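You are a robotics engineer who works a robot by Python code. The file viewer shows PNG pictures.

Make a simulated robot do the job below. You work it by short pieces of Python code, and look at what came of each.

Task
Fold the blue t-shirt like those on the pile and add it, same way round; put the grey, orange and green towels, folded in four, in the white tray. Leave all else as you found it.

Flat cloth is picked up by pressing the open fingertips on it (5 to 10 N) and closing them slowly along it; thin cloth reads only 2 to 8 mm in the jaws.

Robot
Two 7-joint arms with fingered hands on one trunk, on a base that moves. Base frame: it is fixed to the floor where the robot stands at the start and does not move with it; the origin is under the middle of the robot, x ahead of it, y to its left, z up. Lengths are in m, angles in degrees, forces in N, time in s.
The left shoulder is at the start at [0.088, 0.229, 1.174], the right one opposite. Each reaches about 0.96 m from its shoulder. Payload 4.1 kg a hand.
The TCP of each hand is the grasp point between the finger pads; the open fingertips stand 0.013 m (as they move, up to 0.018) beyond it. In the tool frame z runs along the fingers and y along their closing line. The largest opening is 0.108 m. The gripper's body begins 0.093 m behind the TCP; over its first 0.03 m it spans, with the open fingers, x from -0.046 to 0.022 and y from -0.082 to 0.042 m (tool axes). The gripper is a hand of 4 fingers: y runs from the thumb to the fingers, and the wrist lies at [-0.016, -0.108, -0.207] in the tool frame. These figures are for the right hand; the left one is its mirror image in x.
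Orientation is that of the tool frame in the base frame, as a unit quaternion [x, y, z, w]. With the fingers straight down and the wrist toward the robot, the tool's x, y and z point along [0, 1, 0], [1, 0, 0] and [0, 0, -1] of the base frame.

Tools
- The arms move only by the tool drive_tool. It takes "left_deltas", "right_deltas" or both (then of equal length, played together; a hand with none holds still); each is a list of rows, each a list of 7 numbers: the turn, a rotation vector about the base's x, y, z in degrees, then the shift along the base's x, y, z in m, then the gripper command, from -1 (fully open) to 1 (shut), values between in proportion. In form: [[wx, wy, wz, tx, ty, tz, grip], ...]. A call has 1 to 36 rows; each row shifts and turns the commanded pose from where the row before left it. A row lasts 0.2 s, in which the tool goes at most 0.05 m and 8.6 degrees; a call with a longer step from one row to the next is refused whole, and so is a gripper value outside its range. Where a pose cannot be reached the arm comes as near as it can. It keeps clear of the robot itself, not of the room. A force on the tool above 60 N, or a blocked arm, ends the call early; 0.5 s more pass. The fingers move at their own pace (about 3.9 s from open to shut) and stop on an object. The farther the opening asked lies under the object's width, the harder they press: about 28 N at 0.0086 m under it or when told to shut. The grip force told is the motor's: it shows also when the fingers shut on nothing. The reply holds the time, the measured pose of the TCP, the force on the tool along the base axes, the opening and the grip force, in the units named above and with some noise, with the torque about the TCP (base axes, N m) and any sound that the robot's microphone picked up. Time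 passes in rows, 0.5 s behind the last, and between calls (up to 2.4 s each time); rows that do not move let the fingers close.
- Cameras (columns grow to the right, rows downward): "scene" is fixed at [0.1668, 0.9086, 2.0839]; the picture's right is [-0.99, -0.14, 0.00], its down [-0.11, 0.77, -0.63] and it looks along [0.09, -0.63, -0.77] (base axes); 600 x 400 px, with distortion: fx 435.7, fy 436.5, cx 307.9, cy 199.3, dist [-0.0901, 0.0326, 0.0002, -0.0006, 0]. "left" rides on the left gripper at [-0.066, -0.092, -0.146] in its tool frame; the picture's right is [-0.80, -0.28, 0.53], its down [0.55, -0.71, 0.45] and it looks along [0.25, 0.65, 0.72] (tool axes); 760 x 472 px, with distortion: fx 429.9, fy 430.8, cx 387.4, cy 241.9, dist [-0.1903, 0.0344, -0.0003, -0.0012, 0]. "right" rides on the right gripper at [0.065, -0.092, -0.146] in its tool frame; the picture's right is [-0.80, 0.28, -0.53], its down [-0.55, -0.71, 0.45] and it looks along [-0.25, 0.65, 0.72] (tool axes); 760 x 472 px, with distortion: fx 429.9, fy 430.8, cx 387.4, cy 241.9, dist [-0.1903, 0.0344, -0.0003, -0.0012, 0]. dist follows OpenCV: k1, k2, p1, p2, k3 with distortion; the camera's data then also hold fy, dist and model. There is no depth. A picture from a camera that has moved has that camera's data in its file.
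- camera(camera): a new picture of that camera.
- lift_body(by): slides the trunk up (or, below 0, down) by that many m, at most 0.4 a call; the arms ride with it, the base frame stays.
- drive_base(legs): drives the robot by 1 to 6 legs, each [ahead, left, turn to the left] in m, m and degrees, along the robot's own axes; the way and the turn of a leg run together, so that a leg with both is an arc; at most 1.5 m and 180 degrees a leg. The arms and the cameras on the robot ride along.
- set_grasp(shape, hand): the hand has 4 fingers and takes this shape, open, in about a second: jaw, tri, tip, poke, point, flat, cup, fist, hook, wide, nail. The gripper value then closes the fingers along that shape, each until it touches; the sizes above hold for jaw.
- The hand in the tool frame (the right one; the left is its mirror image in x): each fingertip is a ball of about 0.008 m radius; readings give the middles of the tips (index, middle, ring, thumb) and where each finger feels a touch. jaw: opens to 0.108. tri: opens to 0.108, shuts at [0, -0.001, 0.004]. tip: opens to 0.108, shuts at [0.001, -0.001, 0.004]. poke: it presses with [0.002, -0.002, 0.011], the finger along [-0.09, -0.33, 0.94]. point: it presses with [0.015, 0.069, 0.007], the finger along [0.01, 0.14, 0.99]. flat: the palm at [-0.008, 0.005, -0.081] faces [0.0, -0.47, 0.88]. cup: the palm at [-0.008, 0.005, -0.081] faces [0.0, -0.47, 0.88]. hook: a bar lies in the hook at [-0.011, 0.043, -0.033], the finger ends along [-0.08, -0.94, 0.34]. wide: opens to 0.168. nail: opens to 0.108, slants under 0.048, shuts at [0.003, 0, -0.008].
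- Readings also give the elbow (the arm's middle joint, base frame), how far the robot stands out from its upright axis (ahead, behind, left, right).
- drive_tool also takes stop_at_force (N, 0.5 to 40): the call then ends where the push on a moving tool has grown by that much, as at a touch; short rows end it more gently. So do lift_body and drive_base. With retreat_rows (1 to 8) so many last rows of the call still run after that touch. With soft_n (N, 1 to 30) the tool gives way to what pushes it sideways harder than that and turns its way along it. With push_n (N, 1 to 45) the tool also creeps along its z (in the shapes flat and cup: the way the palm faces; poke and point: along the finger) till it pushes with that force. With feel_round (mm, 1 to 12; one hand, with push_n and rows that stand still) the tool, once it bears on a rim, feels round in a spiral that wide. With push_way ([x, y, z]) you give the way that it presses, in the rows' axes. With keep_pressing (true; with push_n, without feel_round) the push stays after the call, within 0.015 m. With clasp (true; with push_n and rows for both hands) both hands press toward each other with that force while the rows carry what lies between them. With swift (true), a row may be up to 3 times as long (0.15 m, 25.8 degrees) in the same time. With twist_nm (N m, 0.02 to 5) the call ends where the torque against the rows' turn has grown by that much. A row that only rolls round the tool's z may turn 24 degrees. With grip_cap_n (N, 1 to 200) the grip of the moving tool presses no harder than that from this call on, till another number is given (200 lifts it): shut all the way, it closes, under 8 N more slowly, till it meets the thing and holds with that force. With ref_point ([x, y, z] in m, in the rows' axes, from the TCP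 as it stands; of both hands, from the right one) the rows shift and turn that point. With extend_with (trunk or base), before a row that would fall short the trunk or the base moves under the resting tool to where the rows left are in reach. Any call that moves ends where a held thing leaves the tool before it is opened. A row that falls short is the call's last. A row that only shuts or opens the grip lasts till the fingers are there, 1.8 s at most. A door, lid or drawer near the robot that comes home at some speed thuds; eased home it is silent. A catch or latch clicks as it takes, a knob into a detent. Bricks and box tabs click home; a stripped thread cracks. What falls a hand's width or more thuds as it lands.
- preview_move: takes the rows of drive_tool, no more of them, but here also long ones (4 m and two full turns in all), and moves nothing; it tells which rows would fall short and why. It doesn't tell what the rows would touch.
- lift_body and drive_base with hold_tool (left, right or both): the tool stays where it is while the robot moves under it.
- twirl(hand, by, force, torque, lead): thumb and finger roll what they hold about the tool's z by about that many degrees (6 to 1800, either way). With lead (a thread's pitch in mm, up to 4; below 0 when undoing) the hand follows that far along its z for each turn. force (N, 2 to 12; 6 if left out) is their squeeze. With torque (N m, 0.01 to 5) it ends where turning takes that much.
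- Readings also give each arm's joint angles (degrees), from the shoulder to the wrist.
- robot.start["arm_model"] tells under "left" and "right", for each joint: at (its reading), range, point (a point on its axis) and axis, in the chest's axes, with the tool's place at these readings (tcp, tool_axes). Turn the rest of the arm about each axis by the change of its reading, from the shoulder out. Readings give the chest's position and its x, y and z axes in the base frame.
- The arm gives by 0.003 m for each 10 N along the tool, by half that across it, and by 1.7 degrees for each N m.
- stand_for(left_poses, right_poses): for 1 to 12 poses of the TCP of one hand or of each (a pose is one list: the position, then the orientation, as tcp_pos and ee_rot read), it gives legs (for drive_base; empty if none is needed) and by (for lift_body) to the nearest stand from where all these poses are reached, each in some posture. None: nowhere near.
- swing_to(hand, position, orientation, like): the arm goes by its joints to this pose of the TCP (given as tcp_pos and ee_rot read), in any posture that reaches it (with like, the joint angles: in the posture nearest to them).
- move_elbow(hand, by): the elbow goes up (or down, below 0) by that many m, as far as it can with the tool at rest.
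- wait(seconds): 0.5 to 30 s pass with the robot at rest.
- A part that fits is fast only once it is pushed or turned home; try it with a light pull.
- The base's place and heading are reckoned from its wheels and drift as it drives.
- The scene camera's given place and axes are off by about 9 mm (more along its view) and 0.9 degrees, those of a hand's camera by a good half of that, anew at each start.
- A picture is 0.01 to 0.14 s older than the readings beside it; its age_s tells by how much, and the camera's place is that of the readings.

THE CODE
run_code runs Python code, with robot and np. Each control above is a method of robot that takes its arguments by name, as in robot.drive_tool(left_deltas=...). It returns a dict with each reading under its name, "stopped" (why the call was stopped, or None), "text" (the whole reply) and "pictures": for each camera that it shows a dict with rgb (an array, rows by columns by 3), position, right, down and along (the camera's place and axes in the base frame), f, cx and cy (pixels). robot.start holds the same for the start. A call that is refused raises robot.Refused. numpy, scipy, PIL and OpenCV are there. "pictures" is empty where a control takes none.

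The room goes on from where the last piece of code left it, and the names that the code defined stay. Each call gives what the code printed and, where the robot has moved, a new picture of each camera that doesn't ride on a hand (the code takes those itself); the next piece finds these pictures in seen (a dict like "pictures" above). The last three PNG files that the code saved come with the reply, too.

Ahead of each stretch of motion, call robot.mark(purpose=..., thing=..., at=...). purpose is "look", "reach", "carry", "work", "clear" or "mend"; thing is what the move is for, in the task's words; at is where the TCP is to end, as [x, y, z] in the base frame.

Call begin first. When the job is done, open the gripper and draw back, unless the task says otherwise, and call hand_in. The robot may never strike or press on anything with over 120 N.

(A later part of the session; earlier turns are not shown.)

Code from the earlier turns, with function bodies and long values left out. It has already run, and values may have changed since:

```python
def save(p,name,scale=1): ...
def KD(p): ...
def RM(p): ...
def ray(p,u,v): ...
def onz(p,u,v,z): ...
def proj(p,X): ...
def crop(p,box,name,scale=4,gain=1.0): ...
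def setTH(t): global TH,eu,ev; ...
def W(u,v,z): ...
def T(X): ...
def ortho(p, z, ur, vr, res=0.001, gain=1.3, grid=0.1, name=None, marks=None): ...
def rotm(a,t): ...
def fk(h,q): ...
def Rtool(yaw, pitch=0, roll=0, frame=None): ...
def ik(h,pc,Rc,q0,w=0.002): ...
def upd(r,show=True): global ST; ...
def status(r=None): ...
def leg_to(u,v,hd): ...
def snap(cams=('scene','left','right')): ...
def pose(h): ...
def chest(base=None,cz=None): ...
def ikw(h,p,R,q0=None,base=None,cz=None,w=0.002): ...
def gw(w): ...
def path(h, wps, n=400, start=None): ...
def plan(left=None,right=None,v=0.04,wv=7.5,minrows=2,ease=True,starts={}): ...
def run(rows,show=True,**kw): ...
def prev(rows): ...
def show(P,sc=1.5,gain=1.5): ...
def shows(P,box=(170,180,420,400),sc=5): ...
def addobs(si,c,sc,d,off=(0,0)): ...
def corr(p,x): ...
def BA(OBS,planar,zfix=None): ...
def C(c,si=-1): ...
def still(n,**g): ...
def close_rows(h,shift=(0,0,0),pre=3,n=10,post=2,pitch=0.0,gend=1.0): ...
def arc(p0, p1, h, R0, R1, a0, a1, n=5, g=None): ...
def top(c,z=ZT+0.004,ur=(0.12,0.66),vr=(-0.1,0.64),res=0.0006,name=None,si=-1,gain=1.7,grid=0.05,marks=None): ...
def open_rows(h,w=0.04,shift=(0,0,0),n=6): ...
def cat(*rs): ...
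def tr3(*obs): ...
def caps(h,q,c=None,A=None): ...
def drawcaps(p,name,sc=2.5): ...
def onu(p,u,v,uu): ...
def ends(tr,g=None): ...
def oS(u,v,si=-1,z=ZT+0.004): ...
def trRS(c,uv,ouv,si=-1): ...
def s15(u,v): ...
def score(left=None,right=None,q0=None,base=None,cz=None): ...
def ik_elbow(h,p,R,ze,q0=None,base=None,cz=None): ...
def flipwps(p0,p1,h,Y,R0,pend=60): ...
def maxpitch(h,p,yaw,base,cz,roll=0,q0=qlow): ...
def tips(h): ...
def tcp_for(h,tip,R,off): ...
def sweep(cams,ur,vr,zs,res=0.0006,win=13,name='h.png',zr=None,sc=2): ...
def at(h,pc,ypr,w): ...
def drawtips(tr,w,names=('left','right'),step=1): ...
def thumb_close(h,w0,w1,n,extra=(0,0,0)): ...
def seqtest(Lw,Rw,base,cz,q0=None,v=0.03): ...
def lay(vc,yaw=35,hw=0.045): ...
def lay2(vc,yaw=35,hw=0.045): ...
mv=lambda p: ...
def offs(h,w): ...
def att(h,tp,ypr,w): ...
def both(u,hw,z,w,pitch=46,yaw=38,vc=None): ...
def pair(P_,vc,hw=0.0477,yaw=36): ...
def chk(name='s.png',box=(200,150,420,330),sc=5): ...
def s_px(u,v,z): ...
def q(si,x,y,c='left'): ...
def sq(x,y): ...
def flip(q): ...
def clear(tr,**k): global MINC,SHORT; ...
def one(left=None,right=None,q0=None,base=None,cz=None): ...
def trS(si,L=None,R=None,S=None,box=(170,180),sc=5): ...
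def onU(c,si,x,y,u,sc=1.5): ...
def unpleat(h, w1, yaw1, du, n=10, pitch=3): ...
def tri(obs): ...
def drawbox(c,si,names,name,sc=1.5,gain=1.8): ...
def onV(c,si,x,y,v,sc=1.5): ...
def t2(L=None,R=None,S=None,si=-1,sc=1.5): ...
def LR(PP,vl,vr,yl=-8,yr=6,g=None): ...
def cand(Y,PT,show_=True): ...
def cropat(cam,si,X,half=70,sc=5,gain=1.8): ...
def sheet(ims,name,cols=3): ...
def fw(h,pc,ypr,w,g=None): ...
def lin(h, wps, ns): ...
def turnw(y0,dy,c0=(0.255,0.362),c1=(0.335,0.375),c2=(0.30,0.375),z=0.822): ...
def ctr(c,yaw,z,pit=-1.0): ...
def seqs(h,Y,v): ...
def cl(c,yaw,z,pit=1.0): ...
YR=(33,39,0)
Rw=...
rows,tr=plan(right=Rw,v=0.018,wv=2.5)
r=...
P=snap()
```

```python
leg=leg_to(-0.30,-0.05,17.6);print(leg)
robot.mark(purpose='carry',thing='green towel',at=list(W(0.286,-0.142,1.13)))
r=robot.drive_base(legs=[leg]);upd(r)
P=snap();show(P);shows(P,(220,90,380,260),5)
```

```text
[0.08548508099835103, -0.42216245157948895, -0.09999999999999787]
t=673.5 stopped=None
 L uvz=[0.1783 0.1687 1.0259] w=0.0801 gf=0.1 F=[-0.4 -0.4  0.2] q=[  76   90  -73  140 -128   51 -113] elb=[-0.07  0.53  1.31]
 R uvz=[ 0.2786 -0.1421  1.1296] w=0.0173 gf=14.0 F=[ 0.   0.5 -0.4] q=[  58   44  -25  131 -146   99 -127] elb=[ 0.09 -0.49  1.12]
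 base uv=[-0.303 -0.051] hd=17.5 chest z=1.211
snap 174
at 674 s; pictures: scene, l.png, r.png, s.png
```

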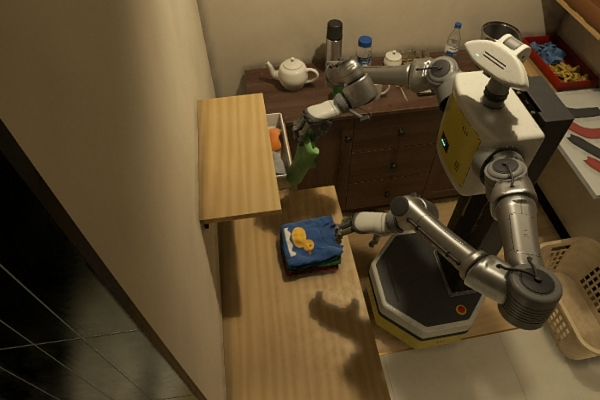

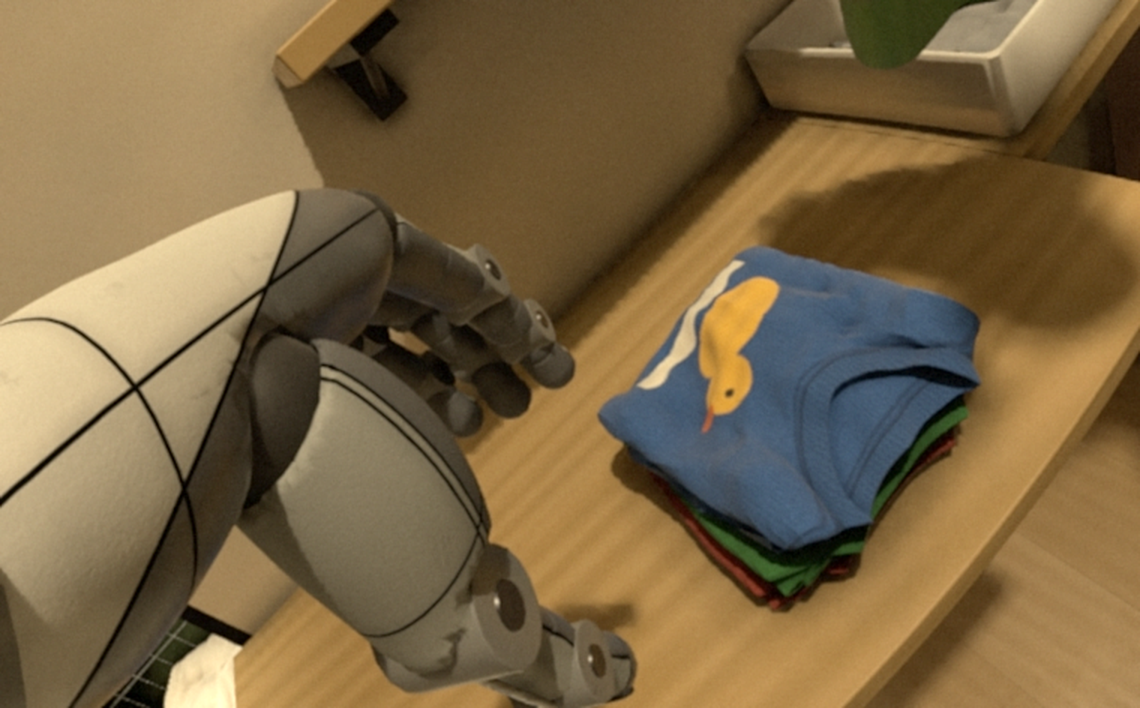

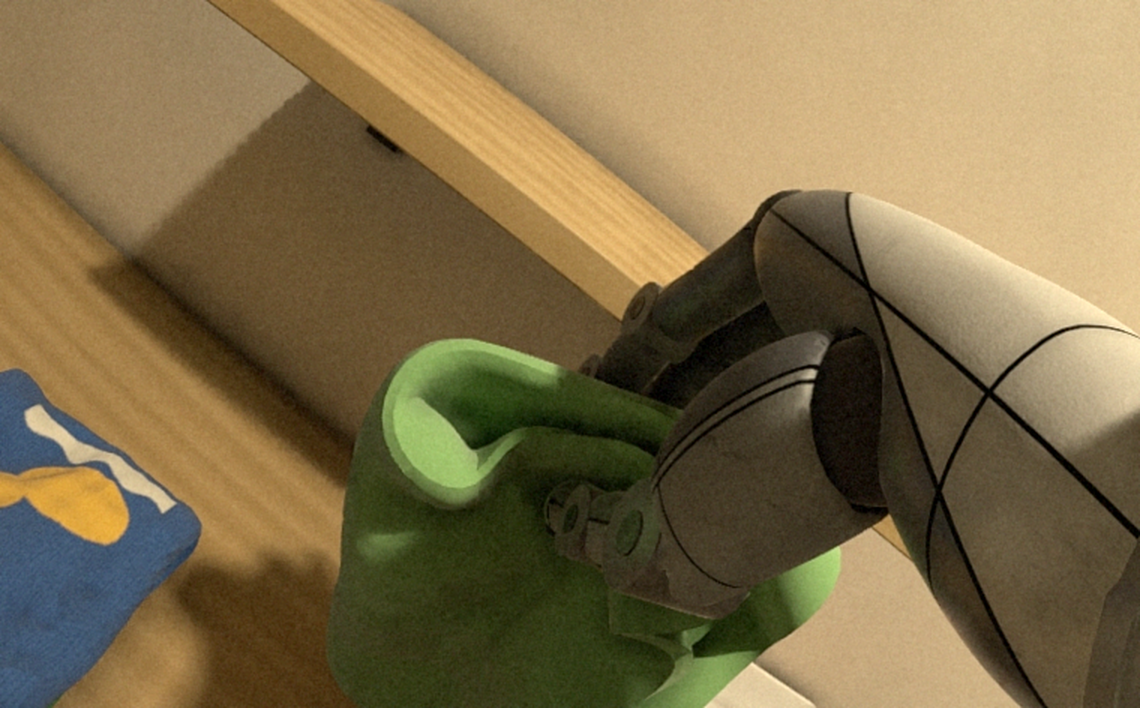

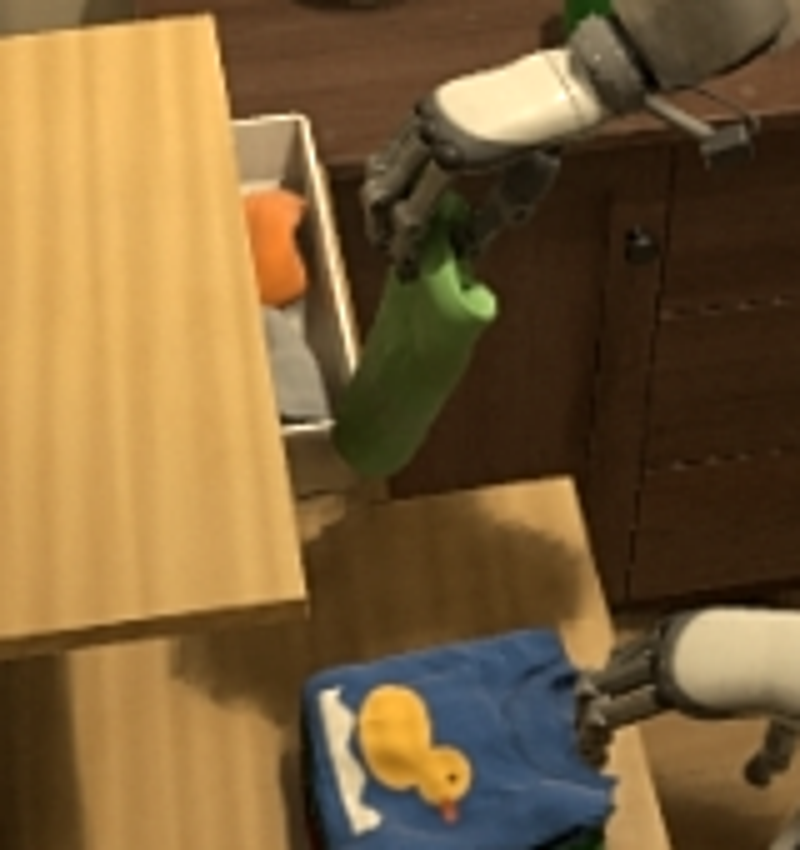

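```python
drawbox('left',-1,[([0.31,-0.57,0.813],[0.595,-0.233,0.888]),'shelf'],'a.png')
b=top('right',0.85,(0.28,0.62),(-0.60,-0.20),0.0004,'b.png',135,1.8,0.05)
s=top('right',0.85,(0.28,0.62),(-0.60,-0.20),0.0004,'s.png',136,1.8,0.05)
S=C('scene');print([np.ravel(proj(S,W(*x)))[:2].round(1) for x in tips('right')])
print(t2(L=(880,66),S=(220+372/5,90+476/5)))
```

```text
[array([303.2, 146.2]), array([300.9, 142.3]), array([300.3, 137.7]), array([308.9, 144.8])]
(array([ 0.326, -0.13 ,  0.948]), [0.0042, 0.0042])
at 674 s; pictures: a.png, b.png, s.png
```

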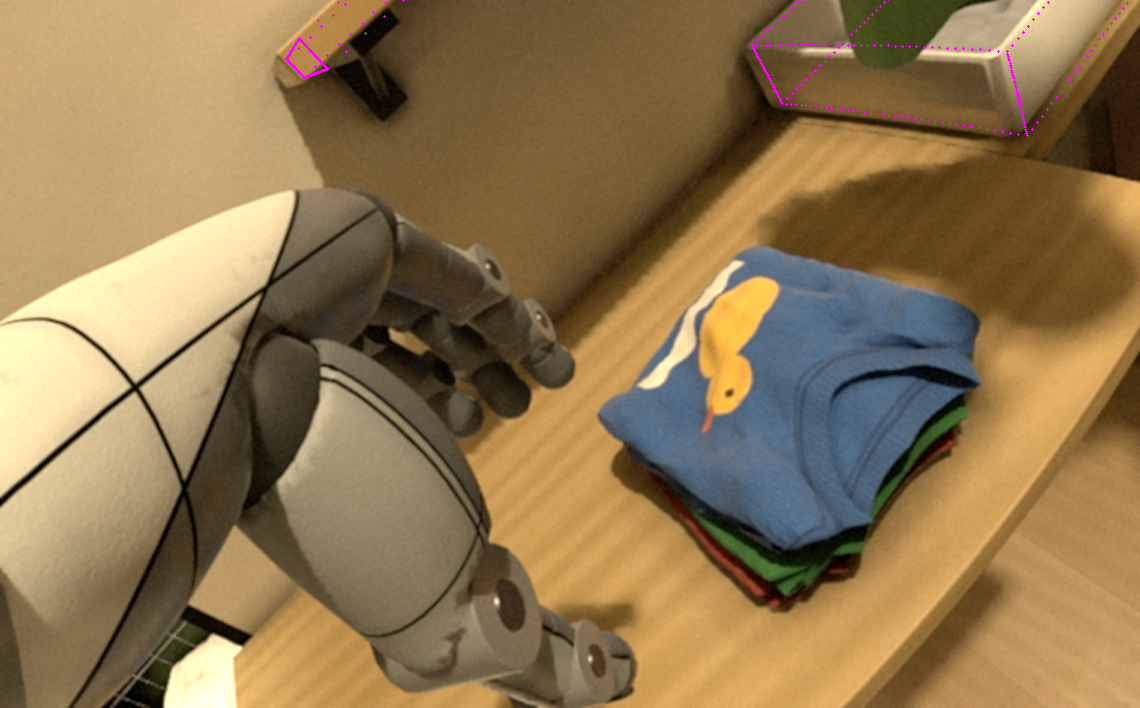

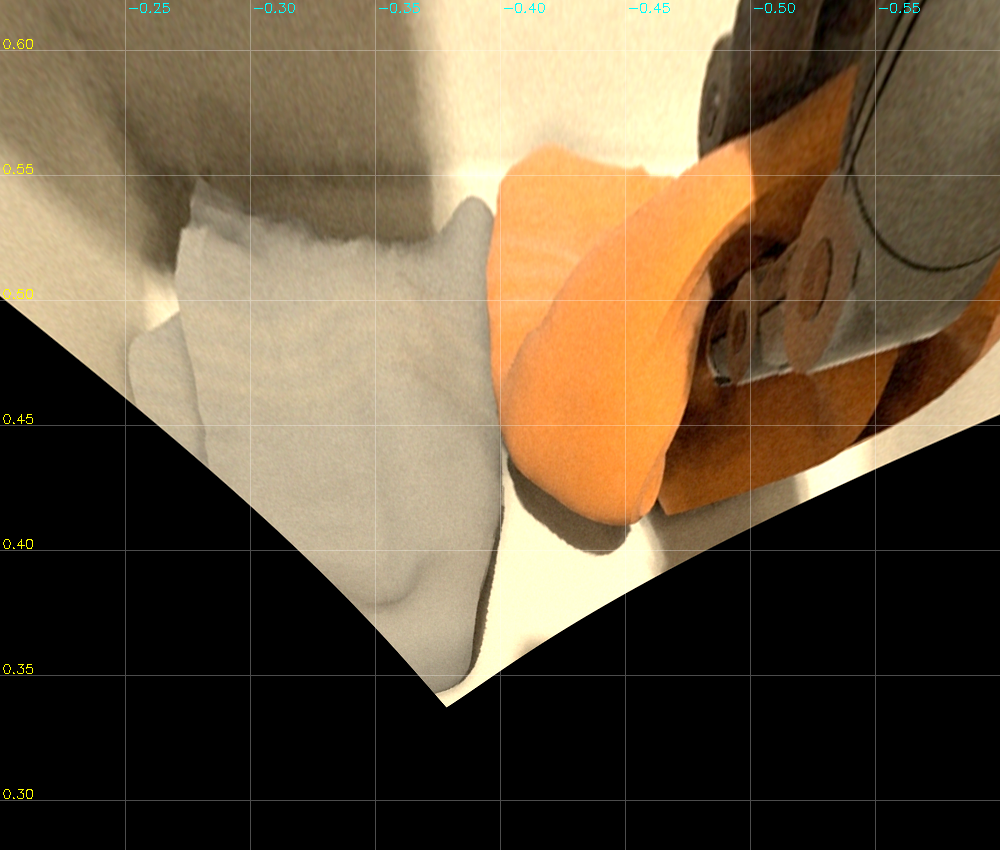

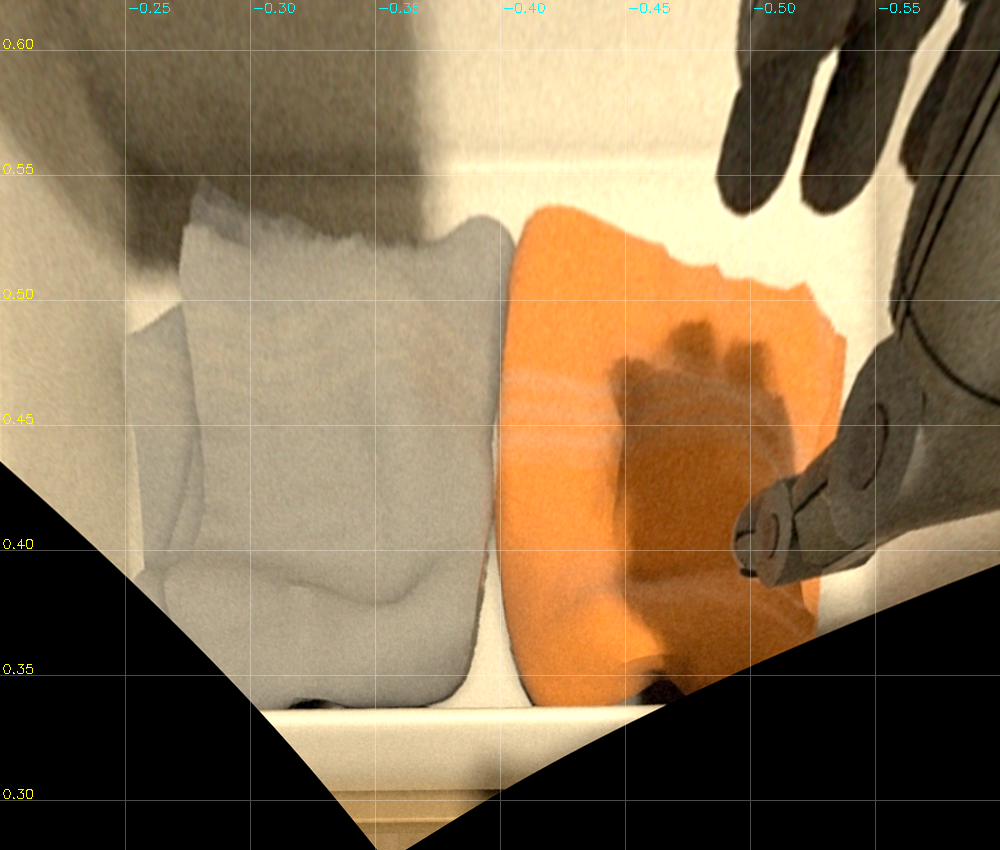

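```python
Rw=[((0.285,-0.30,1.13),Rtool(8,26,0),1.0),((0.33,-0.44,1.128),Rtool(6,26,0),1.0),((0.42,-0.471,1.112),Rtool(5,27,0),1.0),((0.49,-0.472,1.07),Rtool(5,27,0),1.0)]
rows,tr=plan(right=Rw,v=0.022,wv=2.5)
qs=clear(tr);r=prev(rows)
RW2=[((0.502,-0.472,1.035),Rtool(5,27,0),1.0),((0.49,-0.472,1.003),Rtool(5,27,0),1.0),((0.457,-0.472,0.965),Rtool(5,25,0),1.0),((0.42,-0.472,0.93),Rtool(5,22,0),1.0),((0.392,-0.472,0.90),Rtool(5,18,0),1.0)]
rows2,tr2=plan(right=RW2,starts=ends(tr,1.0),v=0.012)
m1=MINC;clear(tr2,q0=qs);r2=prev(cat(rows,rows2))
robot.mark(purpose='carry',thing='green towel',at=list(W(*Rw[-1][0])))
if 'every row' in r['text'] and m1>0.02:
    r=run(rows)
    P=snap();show(P);drawbox('right',-1,[([0.31,-0.57,0.813],[0.595,-0.233,0.888])],'r.png');shows(P,(220,60,360,210),6)
```

```text
n 25 short {} {('right', 'shelf'): ((0.047), 'fing', 16)} {'right': array([  46.,   66.,  -27.,   76., -115.,   40., -171.])}
24 rows; every row is in reach
right fingertips at the last pose, as now bent (base frame): [[0.621, -0.288, 1.073], [0.629, -0.305, 1.075], [0.632, -0.323, 1.076], [0.604, -0.303, 1.066]]
n 21 short {} {('right', 'shelf'): ((0.04), 'cam', 4)} {'right': array([  30.,   70.,  -33.,   88., -123.,   33., -158.])}
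44 rows; every row is in reach
right fingertips at the last pose, as now bent (base frame): [[0.528, -0.318, 0.901], [0.536, -0.335, 0.902], [0.539, -0.353, 0.904], [0.51, -0.334, 0.897]]
t=682.7 stopped=None
 L uvz=[0.1783 0.1676 1.0262] w=0.0801 gf=0.1 F=[-0.4  0.2 -1.1] q=[  76   90  -73  140 -128   51 -113] elb=[-0.07  0.53  1.31]
 R uvz=[ 0.4895 -0.4726  1.0701] w=0.0175 gf=14.1 F=[ 1.8 -1.7  1. ] q=[  44   65  -23   77 -117   42 -172] elb=[-0.01 -0.6   1.14]
 base uv=[-0.303 -0.051] hd=17.5 chest z=1.211
snap 175
at 683 s; pictures: scene, l.png, r.png, s.png
```

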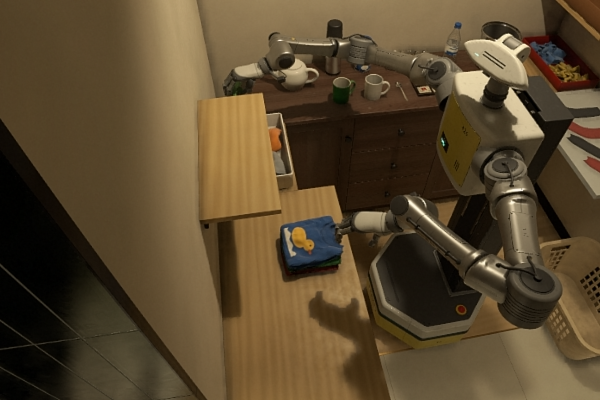

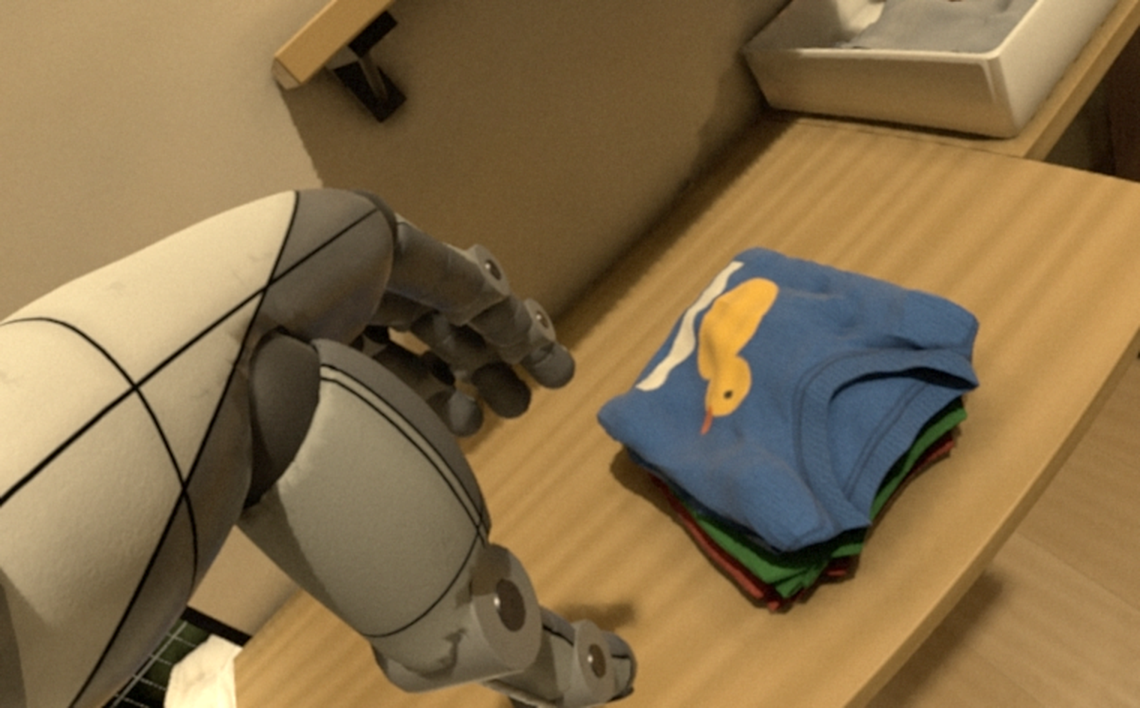

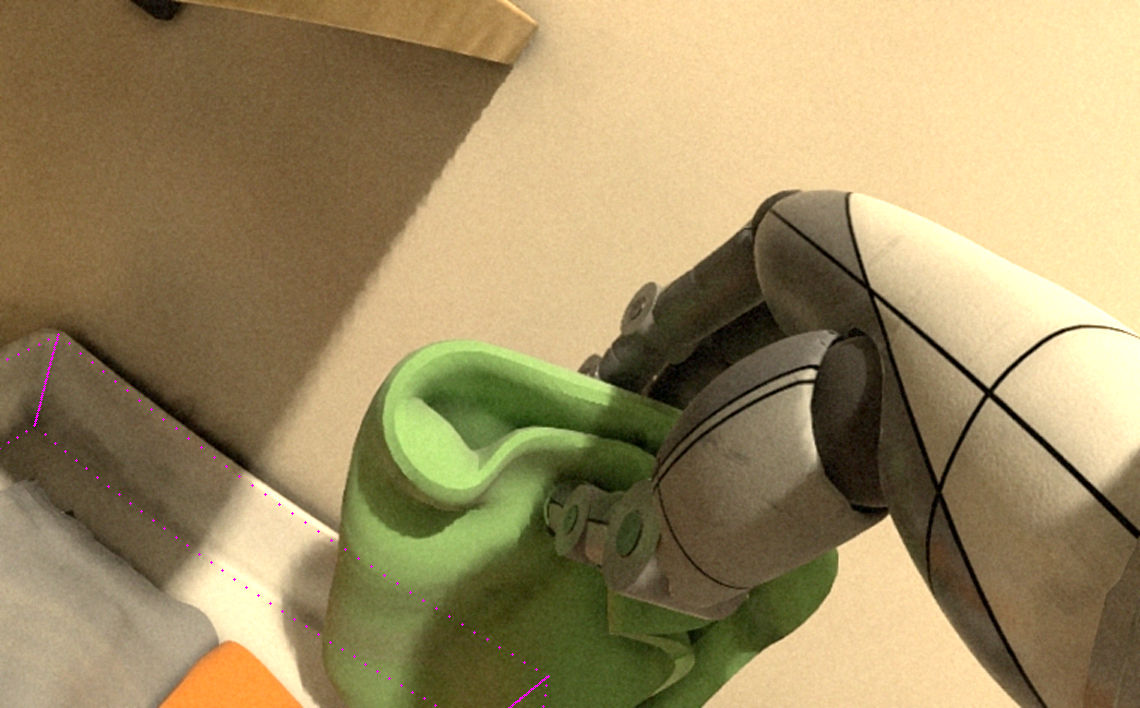

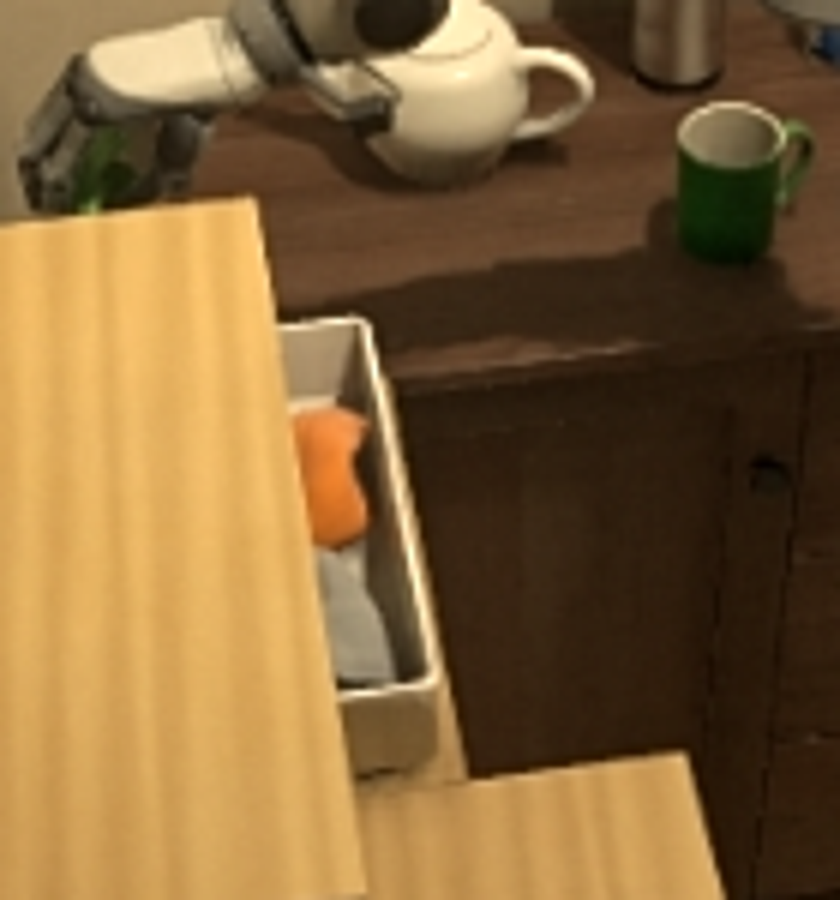

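```python
S=C('scene',174);tcp174=np.array([0.2786,-0.1421,1.1296])
def rz(c,px,z):
    o,d=ray(c,*px);o=T(o);d=T(d);return o+d*(z-o[2])/d[2]
def ru(c,px,u):
    o,d=ray(c,*px);o=T(o);d=T(d);return o+d*(u-o[0])/d[0]
print('idx obs',rz(S,(220+405/5,90+268/5),1.134)-tcp174,'true',np.array([0.2139,0.2906,1.1339])-[0.2,0.2798,1.1302])
for px,zs in(((316,152),(1.11,1.13)),((294,184),(0.93,0.95,0.97))):
    print(px,[(rz(S,px,z)-tcp174).round(3) for z in zs])
S=C('scene',173);t173=np.array([0.2,0.2798,1.1302])
print('idx obs',rz(S,(300+297/5,200+293/5),1.134)-t173)
for px,zs in(((300+385/5,200+350/5),(1.11,1.13)),((300+212/5,200+475/5),(0.93,0.95,0.97))):
    print(px,[(rz(S,px,z)-t173).round(3) for z in zs])
print(t2(L=(875,62),S=(300+212/5,200+478/5),si=173)[0]-t173)
Rc=C('right');p=T(pose('right')[0])
for px,dus in(((385,410),(-0.03,-0.01)),((326,650),(0.01,0.03)),((837,570),(0,0.02)),((690,660),(-0.02,0))):
    print(px,[(ru(Rc,(px[0]/1.5,px[1]/1.5),p[0]+du)-p).round(3) for du in dus])
```

```text
idx obs [ 0.0188 -0.0013  0.0044] true [0.0139 0.0108 0.0037]
(316, 152) [array([-0.025,  0.02 , -0.02 ]), array([-0.022,  0.039,  0.   ])]
(294, 184) [array([ 0.045, -0.014, -0.2  ]), array([ 0.047,  0.003, -0.18 ]), array([ 0.049,  0.02 , -0.16 ])]
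idx obs [0.0165 0.0112 0.0038]
(377.0, 270.0) [array([-0.025,  0.038, -0.02 ]), array([-0.02 ,  0.049, -0.   ])]
(342.4, 295.0) [array([ 0.048,  0.007, -0.2  ]), array([ 0.051,  0.016, -0.18 ]), array([ 0.054,  0.026, -0.16 ])]
[ 0.051   0.0172 -0.1802]
(385, 410) [array([-0.03 ,  0.059,  0.002]), array([-0.01 ,  0.06 , -0.012])]
(326, 650) [array([ 0.01 ,  0.028, -0.137]), array([ 0.03 ,  0.025, -0.164])]
(837, 570) [array([ 0.   , -0.076,  0.023]), array([ 0.02 , -0.093,  0.015])]
(690, 660) [array([-0.02 , -0.052, -0.019]), array([ 0.   , -0.067, -0.034])]
at 683 s; pictures: none, as the robot has not moved
```

```python
RW2=[((0.498,-0.455,1.058),Rtool(7,28,0),1.0),((0.503,-0.449,1.033),Rtool(8,29,0),1.0),((0.49,-0.45,1.002),Rtool(10,29,0),1.0),((0.457,-0.456,0.965),Rtool(13,27,0),1.0),((0.42,-0.462,0.93),Rtool(16,24,0),1.0),((0.392,-0.466,0.902),Rtool(18,20,0),1.0)]
rows,tr=plan(right=RW2,v=0.011)
clear(tr);r=prev(rows)
```

```text
n 24 short {} {('right', 'shelf'): ((0.037), 'cam', 5), ('right', 'towels'): ((0.047), 'palm', 4)} {'right': array([  87.,   76., -123.,   82., -112.,   -9., -139.])}
23 rows; every row is in reach
right fingertips at the last pose, as now bent (base frame): [[0.523, -0.309, 0.903], [0.534, -0.324, 0.905], [0.541, -0.341, 0.906], [0.509, -0.328, 0.898]]
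at 684 s; pictures: scene
```

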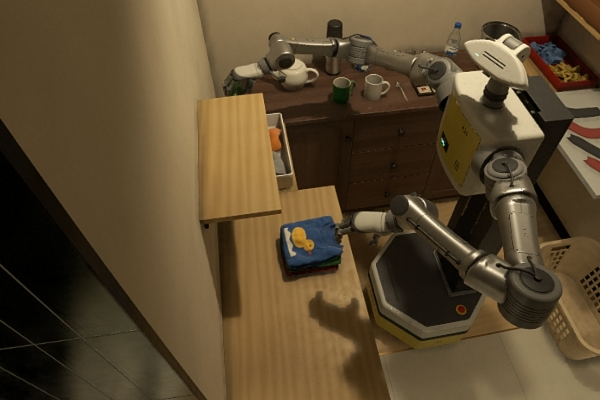

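```python
RW2=[((0.498,-0.456,1.058),Rtool(5,28,0),1.0),((0.503,-0.450,1.033),Rtool(5,29,0),1.0),((0.49,-0.45,1.002),Rtool(6,29,0),1.0),((0.457,-0.455,0.965),Rtool(8,27,0),1.0),((0.422,-0.46,0.935),Rtool(10,24,0),1.0)]
rows,tr=plan(right=RW2,v=0.011)
clear(tr);r=prev(rows)
robot.mark(purpose='carry',thing='green towel',at=list(W(0.392,-0.466,0.902)))
if 'every row' in r['text'] and MINC>0.025:
    r=run(rows)
    P=snap();show(P);drawbox('right',-1,[([0.31,-0.57,0.813],[0.595,-0.233,0.888])],'r.png');shows(P,(220,60,360,210),6)
```

```text
n 19 short {} {('right', 'shelf'): ((0.033), 'cam', 4), ('right', 'towels'): ((0.047), 'palm', 4)} {'right': array([  32.,   68.,  -31.,   84., -114.,   28., -171.])}
18 rows; every row is in reach
right fingertips at the last pose, as now bent (base frame): [[0.552, -0.295, 0.937], [0.561, -0.312, 0.939], [0.566, -0.329, 0.94], [0.536, -0.312, 0.931]]
t=688.0 stopped=None
 L uvz=[0.1783 0.1675 1.0262] w=0.0801 gf=0.0 F=[-1.2  0.1 -1.8] q=[  76   90  -73  140 -128   51 -113] elb=[-0.07  0.53  1.31]
 R uvz=[ 0.4217 -0.4599  0.9345] w=0.0173 gf=14.4 F=[1.7 0.2 0.3] q=[  40   75  -48   85 -115   20 -160] elb=[-0.06 -0.63  1.16]
 base uv=[-0.303 -0.051] hd=17.5 chest z=1.211
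snap 176
at 688 s; pictures: scene, l.png, r.png, s.png
```

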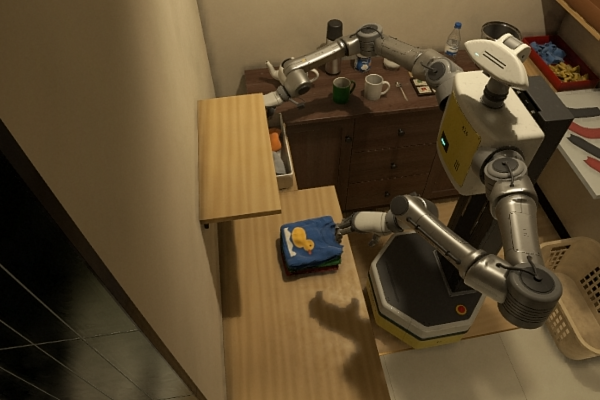

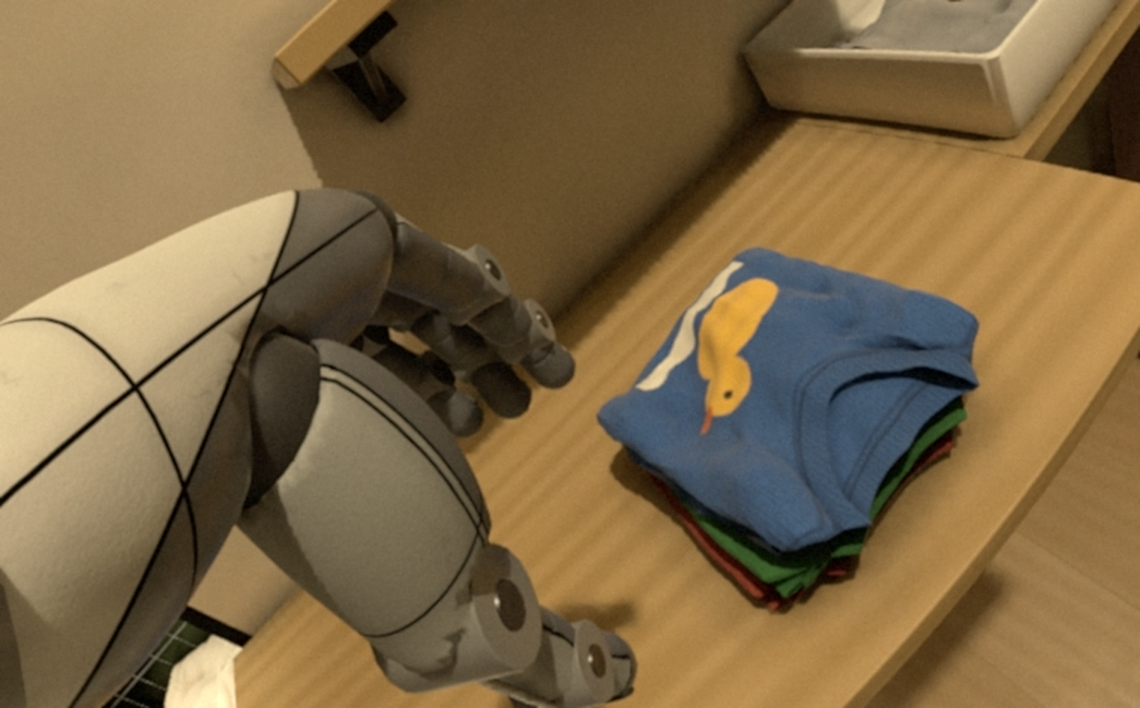

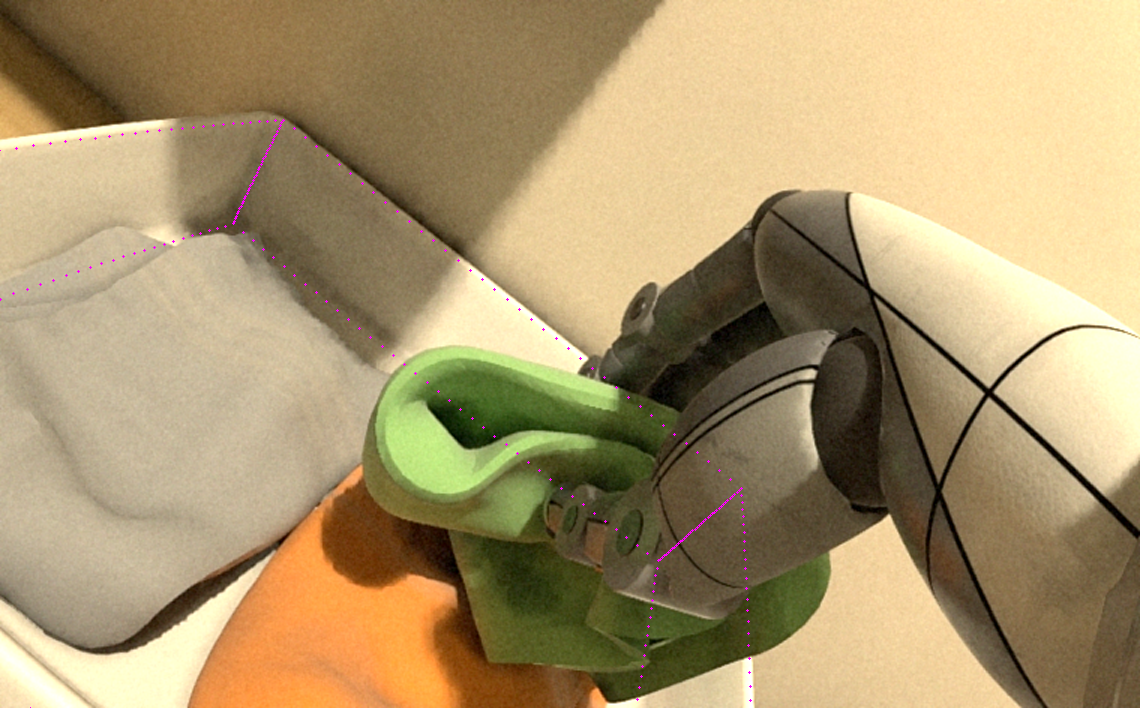

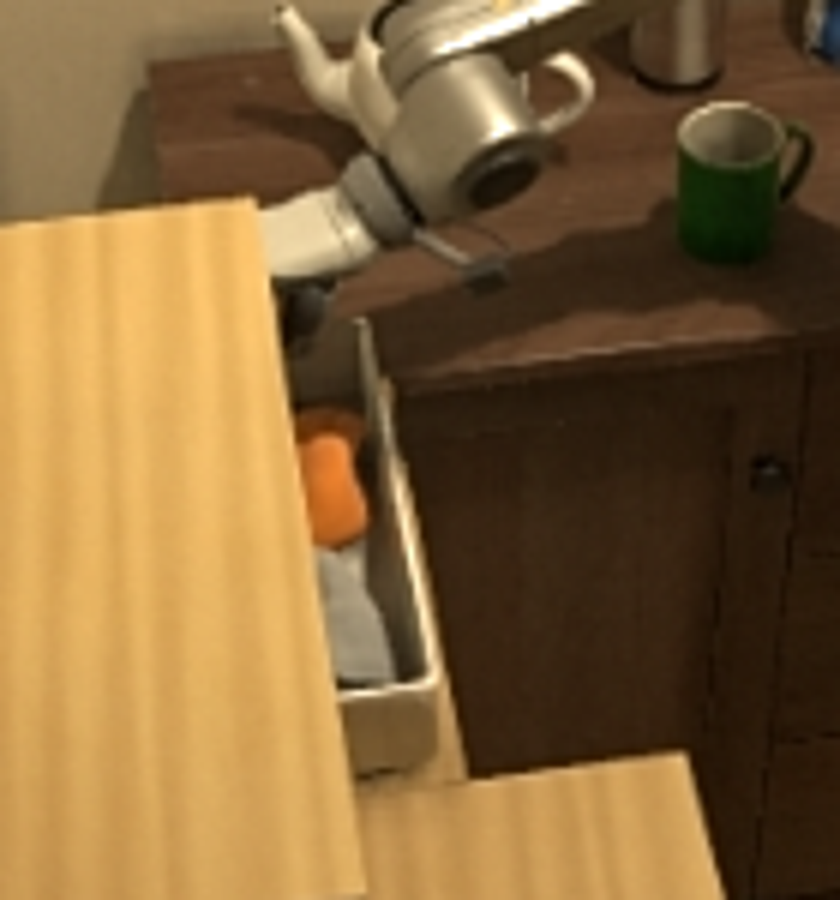

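```python
Rc=C('right');print(T(np.array(Rc['position'])).round(3))
for px in((448,532),(490,662),(570,668),(645,668),(610,701),(750,655),(828,570),(588,625),(365,470),(400,512)):
    print(px,[rz(Rc,(px[0]/1.5,px[1]/1.5),z).round(3).tolist() for z in(0.85,0.875,0.90)])
crop(P['right'],(230,210,580,472),'a.png',3.5,2.4)
```

```text
[ 0.268 -0.42   1.03 ]
(448, 532) [[0.463, -0.443, 0.85], [0.436, -0.44, 0.875], [0.409, -0.436, 0.9]]
(490, 662) [[0.422, -0.48, 0.85], [0.4, -0.471, 0.875], [0.379, -0.463, 0.9]]
(570, 668) [[0.442, -0.511, 0.85], [0.417, -0.498, 0.875], [0.393, -0.486, 0.9]]
(645, 668) [[0.466, -0.546, 0.85], [0.438, -0.528, 0.875], [0.411, -0.511, 0.9]]
(610, 701) [[0.439, -0.532, 0.85], [0.415, -0.516, 0.875], [0.391, -0.501, 0.9]]
(750, 655) [[0.519, -0.612, 0.85], [0.484, -0.585, 0.875], [0.449, -0.558, 0.9]]
(828, 570) [[0.665, -0.701, 0.85], [0.609, -0.662, 0.875], [0.554, -0.623, 0.9]]
(588, 625) [[0.468, -0.514, 0.85], [0.44, -0.501, 0.875], [0.412, -0.488, 0.9]]
(365, 470) [[0.462, -0.402, 0.85], [0.435, -0.404, 0.875], [0.408, -0.407, 0.9]]
(400, 512) [[0.456, -0.423, 0.85], [0.43, -0.422, 0.875], [0.403, -0.422, 0.9]]
at 688 s; pictures: a.png
```

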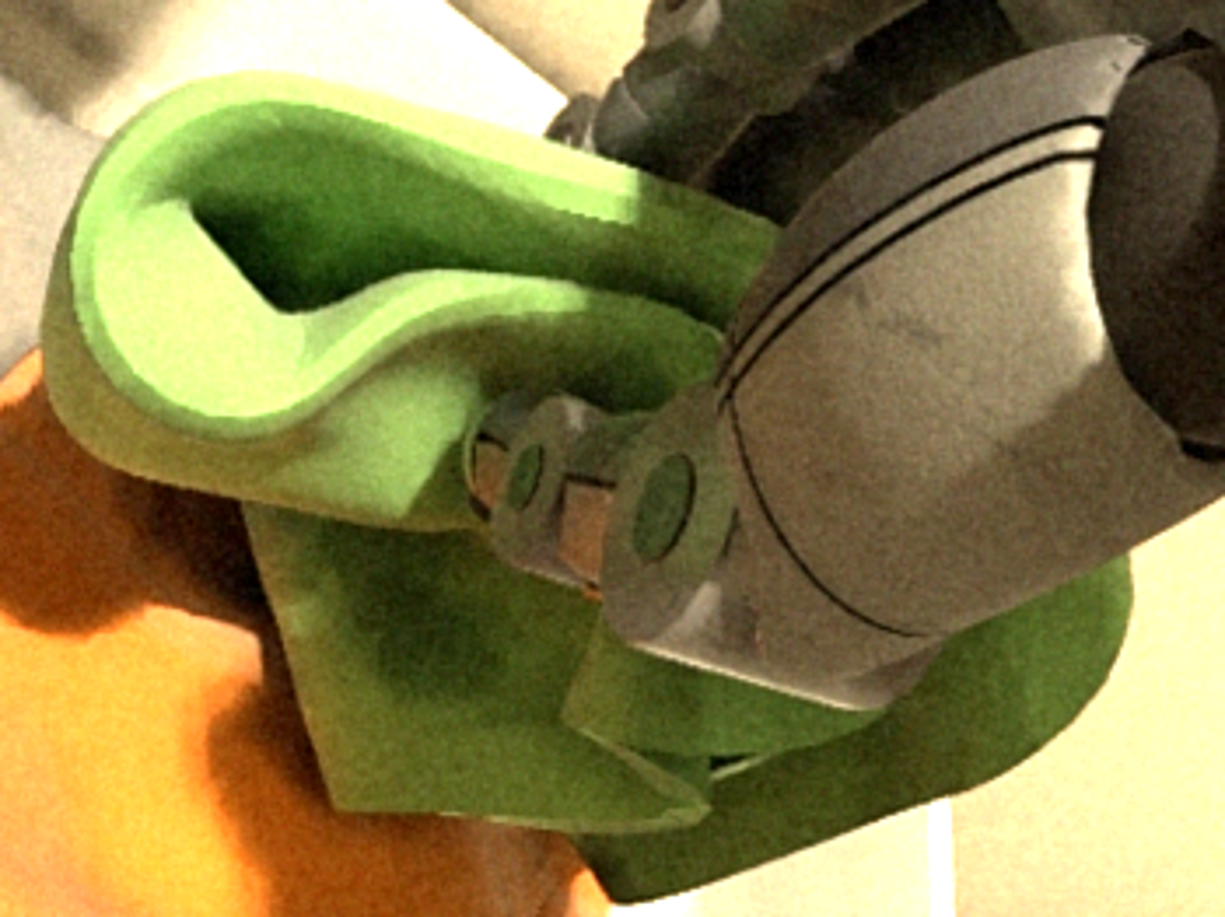

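```python
RA=[((0.385,-0.458,0.985),Rtool(6,24,0),1.0),((0.32,-0.455,1.055),Rtool(0,22,0),1.0),((0.255,-0.452,1.08),Rtool(-6,18,0),1.0),((0.235,-0.452,1.055),Rtool(-8,16,0),1.0)]
RB=[((0.27,-0.452,1.03),Rtool(-9,15,0),1.0),((0.34,-0.453,1.012),Rtool(-10,15,0),1.0),((0.41,-0.455,0.972),Rtool(-10,15,0),1.0),((0.47,-0.457,0.925),Rtool(-10,14,0),1.0),((0.505,-0.458,0.90),Rtool(-10,13,0),1.0),((0.52,-0.458,0.89),Rtool(-10,12,0),1.0)]
rows,tr=plan(right=RA,v=0.016,wv=2.5)
qs=clear(tr);r=prev(rows)
rows2,tr2=plan(right=RB,starts=ends(tr,1.0),v=0.013)
clear(tr2,q0=qs);r2=prev(cat(rows,rows2))
```

```text
n 20 short {} {} {'right': array([  33.,  102.,  -30.,  126., -126.,   53., -114.])}
19 rows; every row is in reach
right fingertips at the last pose, as now bent (base frame): [[0.376, -0.349, 1.055], [0.38, -0.366, 1.057], [0.379, -0.385, 1.059], [0.354, -0.36, 1.052]]
n 29 short {} {('right', 'shelf'): ((0.047), 'wrist', 28), ('right', 'wall'): ((0.04), 'fing', 28), ('right', 'trayB'): ((0.027), 'fing', 28)} {'right': array([  53.,   54.,  -44.,   60., -131.,   44., -149.])}
47 rows; every row is in reach
right fingertips at the last pose, as now bent (base frame): [[0.65, -0.269, 0.889], [0.653, -0.287, 0.89], [0.652, -0.305, 0.893], [0.627, -0.279, 0.887]]
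at 688 s; pictures: scene
```

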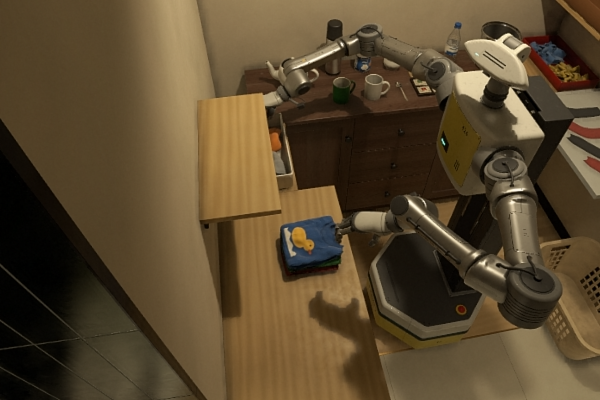

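```python
robot.mark(purpose='mend',thing='green towel',at=list(W(*RA[-1][0])))
r=run(rows)
P=snap();show(P);shows(P,(240,60,380,210),6)
```

```text
t=692.7 stopped=None
 L uvz=[0.1783 0.1675 1.0262] w=0.0801 gf=0.1 F=[-1.  -0.1 -1.8] q=[  76   90  -73  140 -128   51 -113] elb=[-0.07  0.53  1.31]
 R uvz=[ 0.2356 -0.4511  1.0549] w=0.0171 gf=14.4 F=[ 0.3  0.9 -0.4] q=[  33  102  -31  126 -125   52 -115] elb=[-0.17 -0.66  1.3 ]
 base uv=[-0.303 -0.051] hd=17.5 chest z=1.211
snap 177
at 693 s; pictures: scene, l.png, r.png, s.png
```

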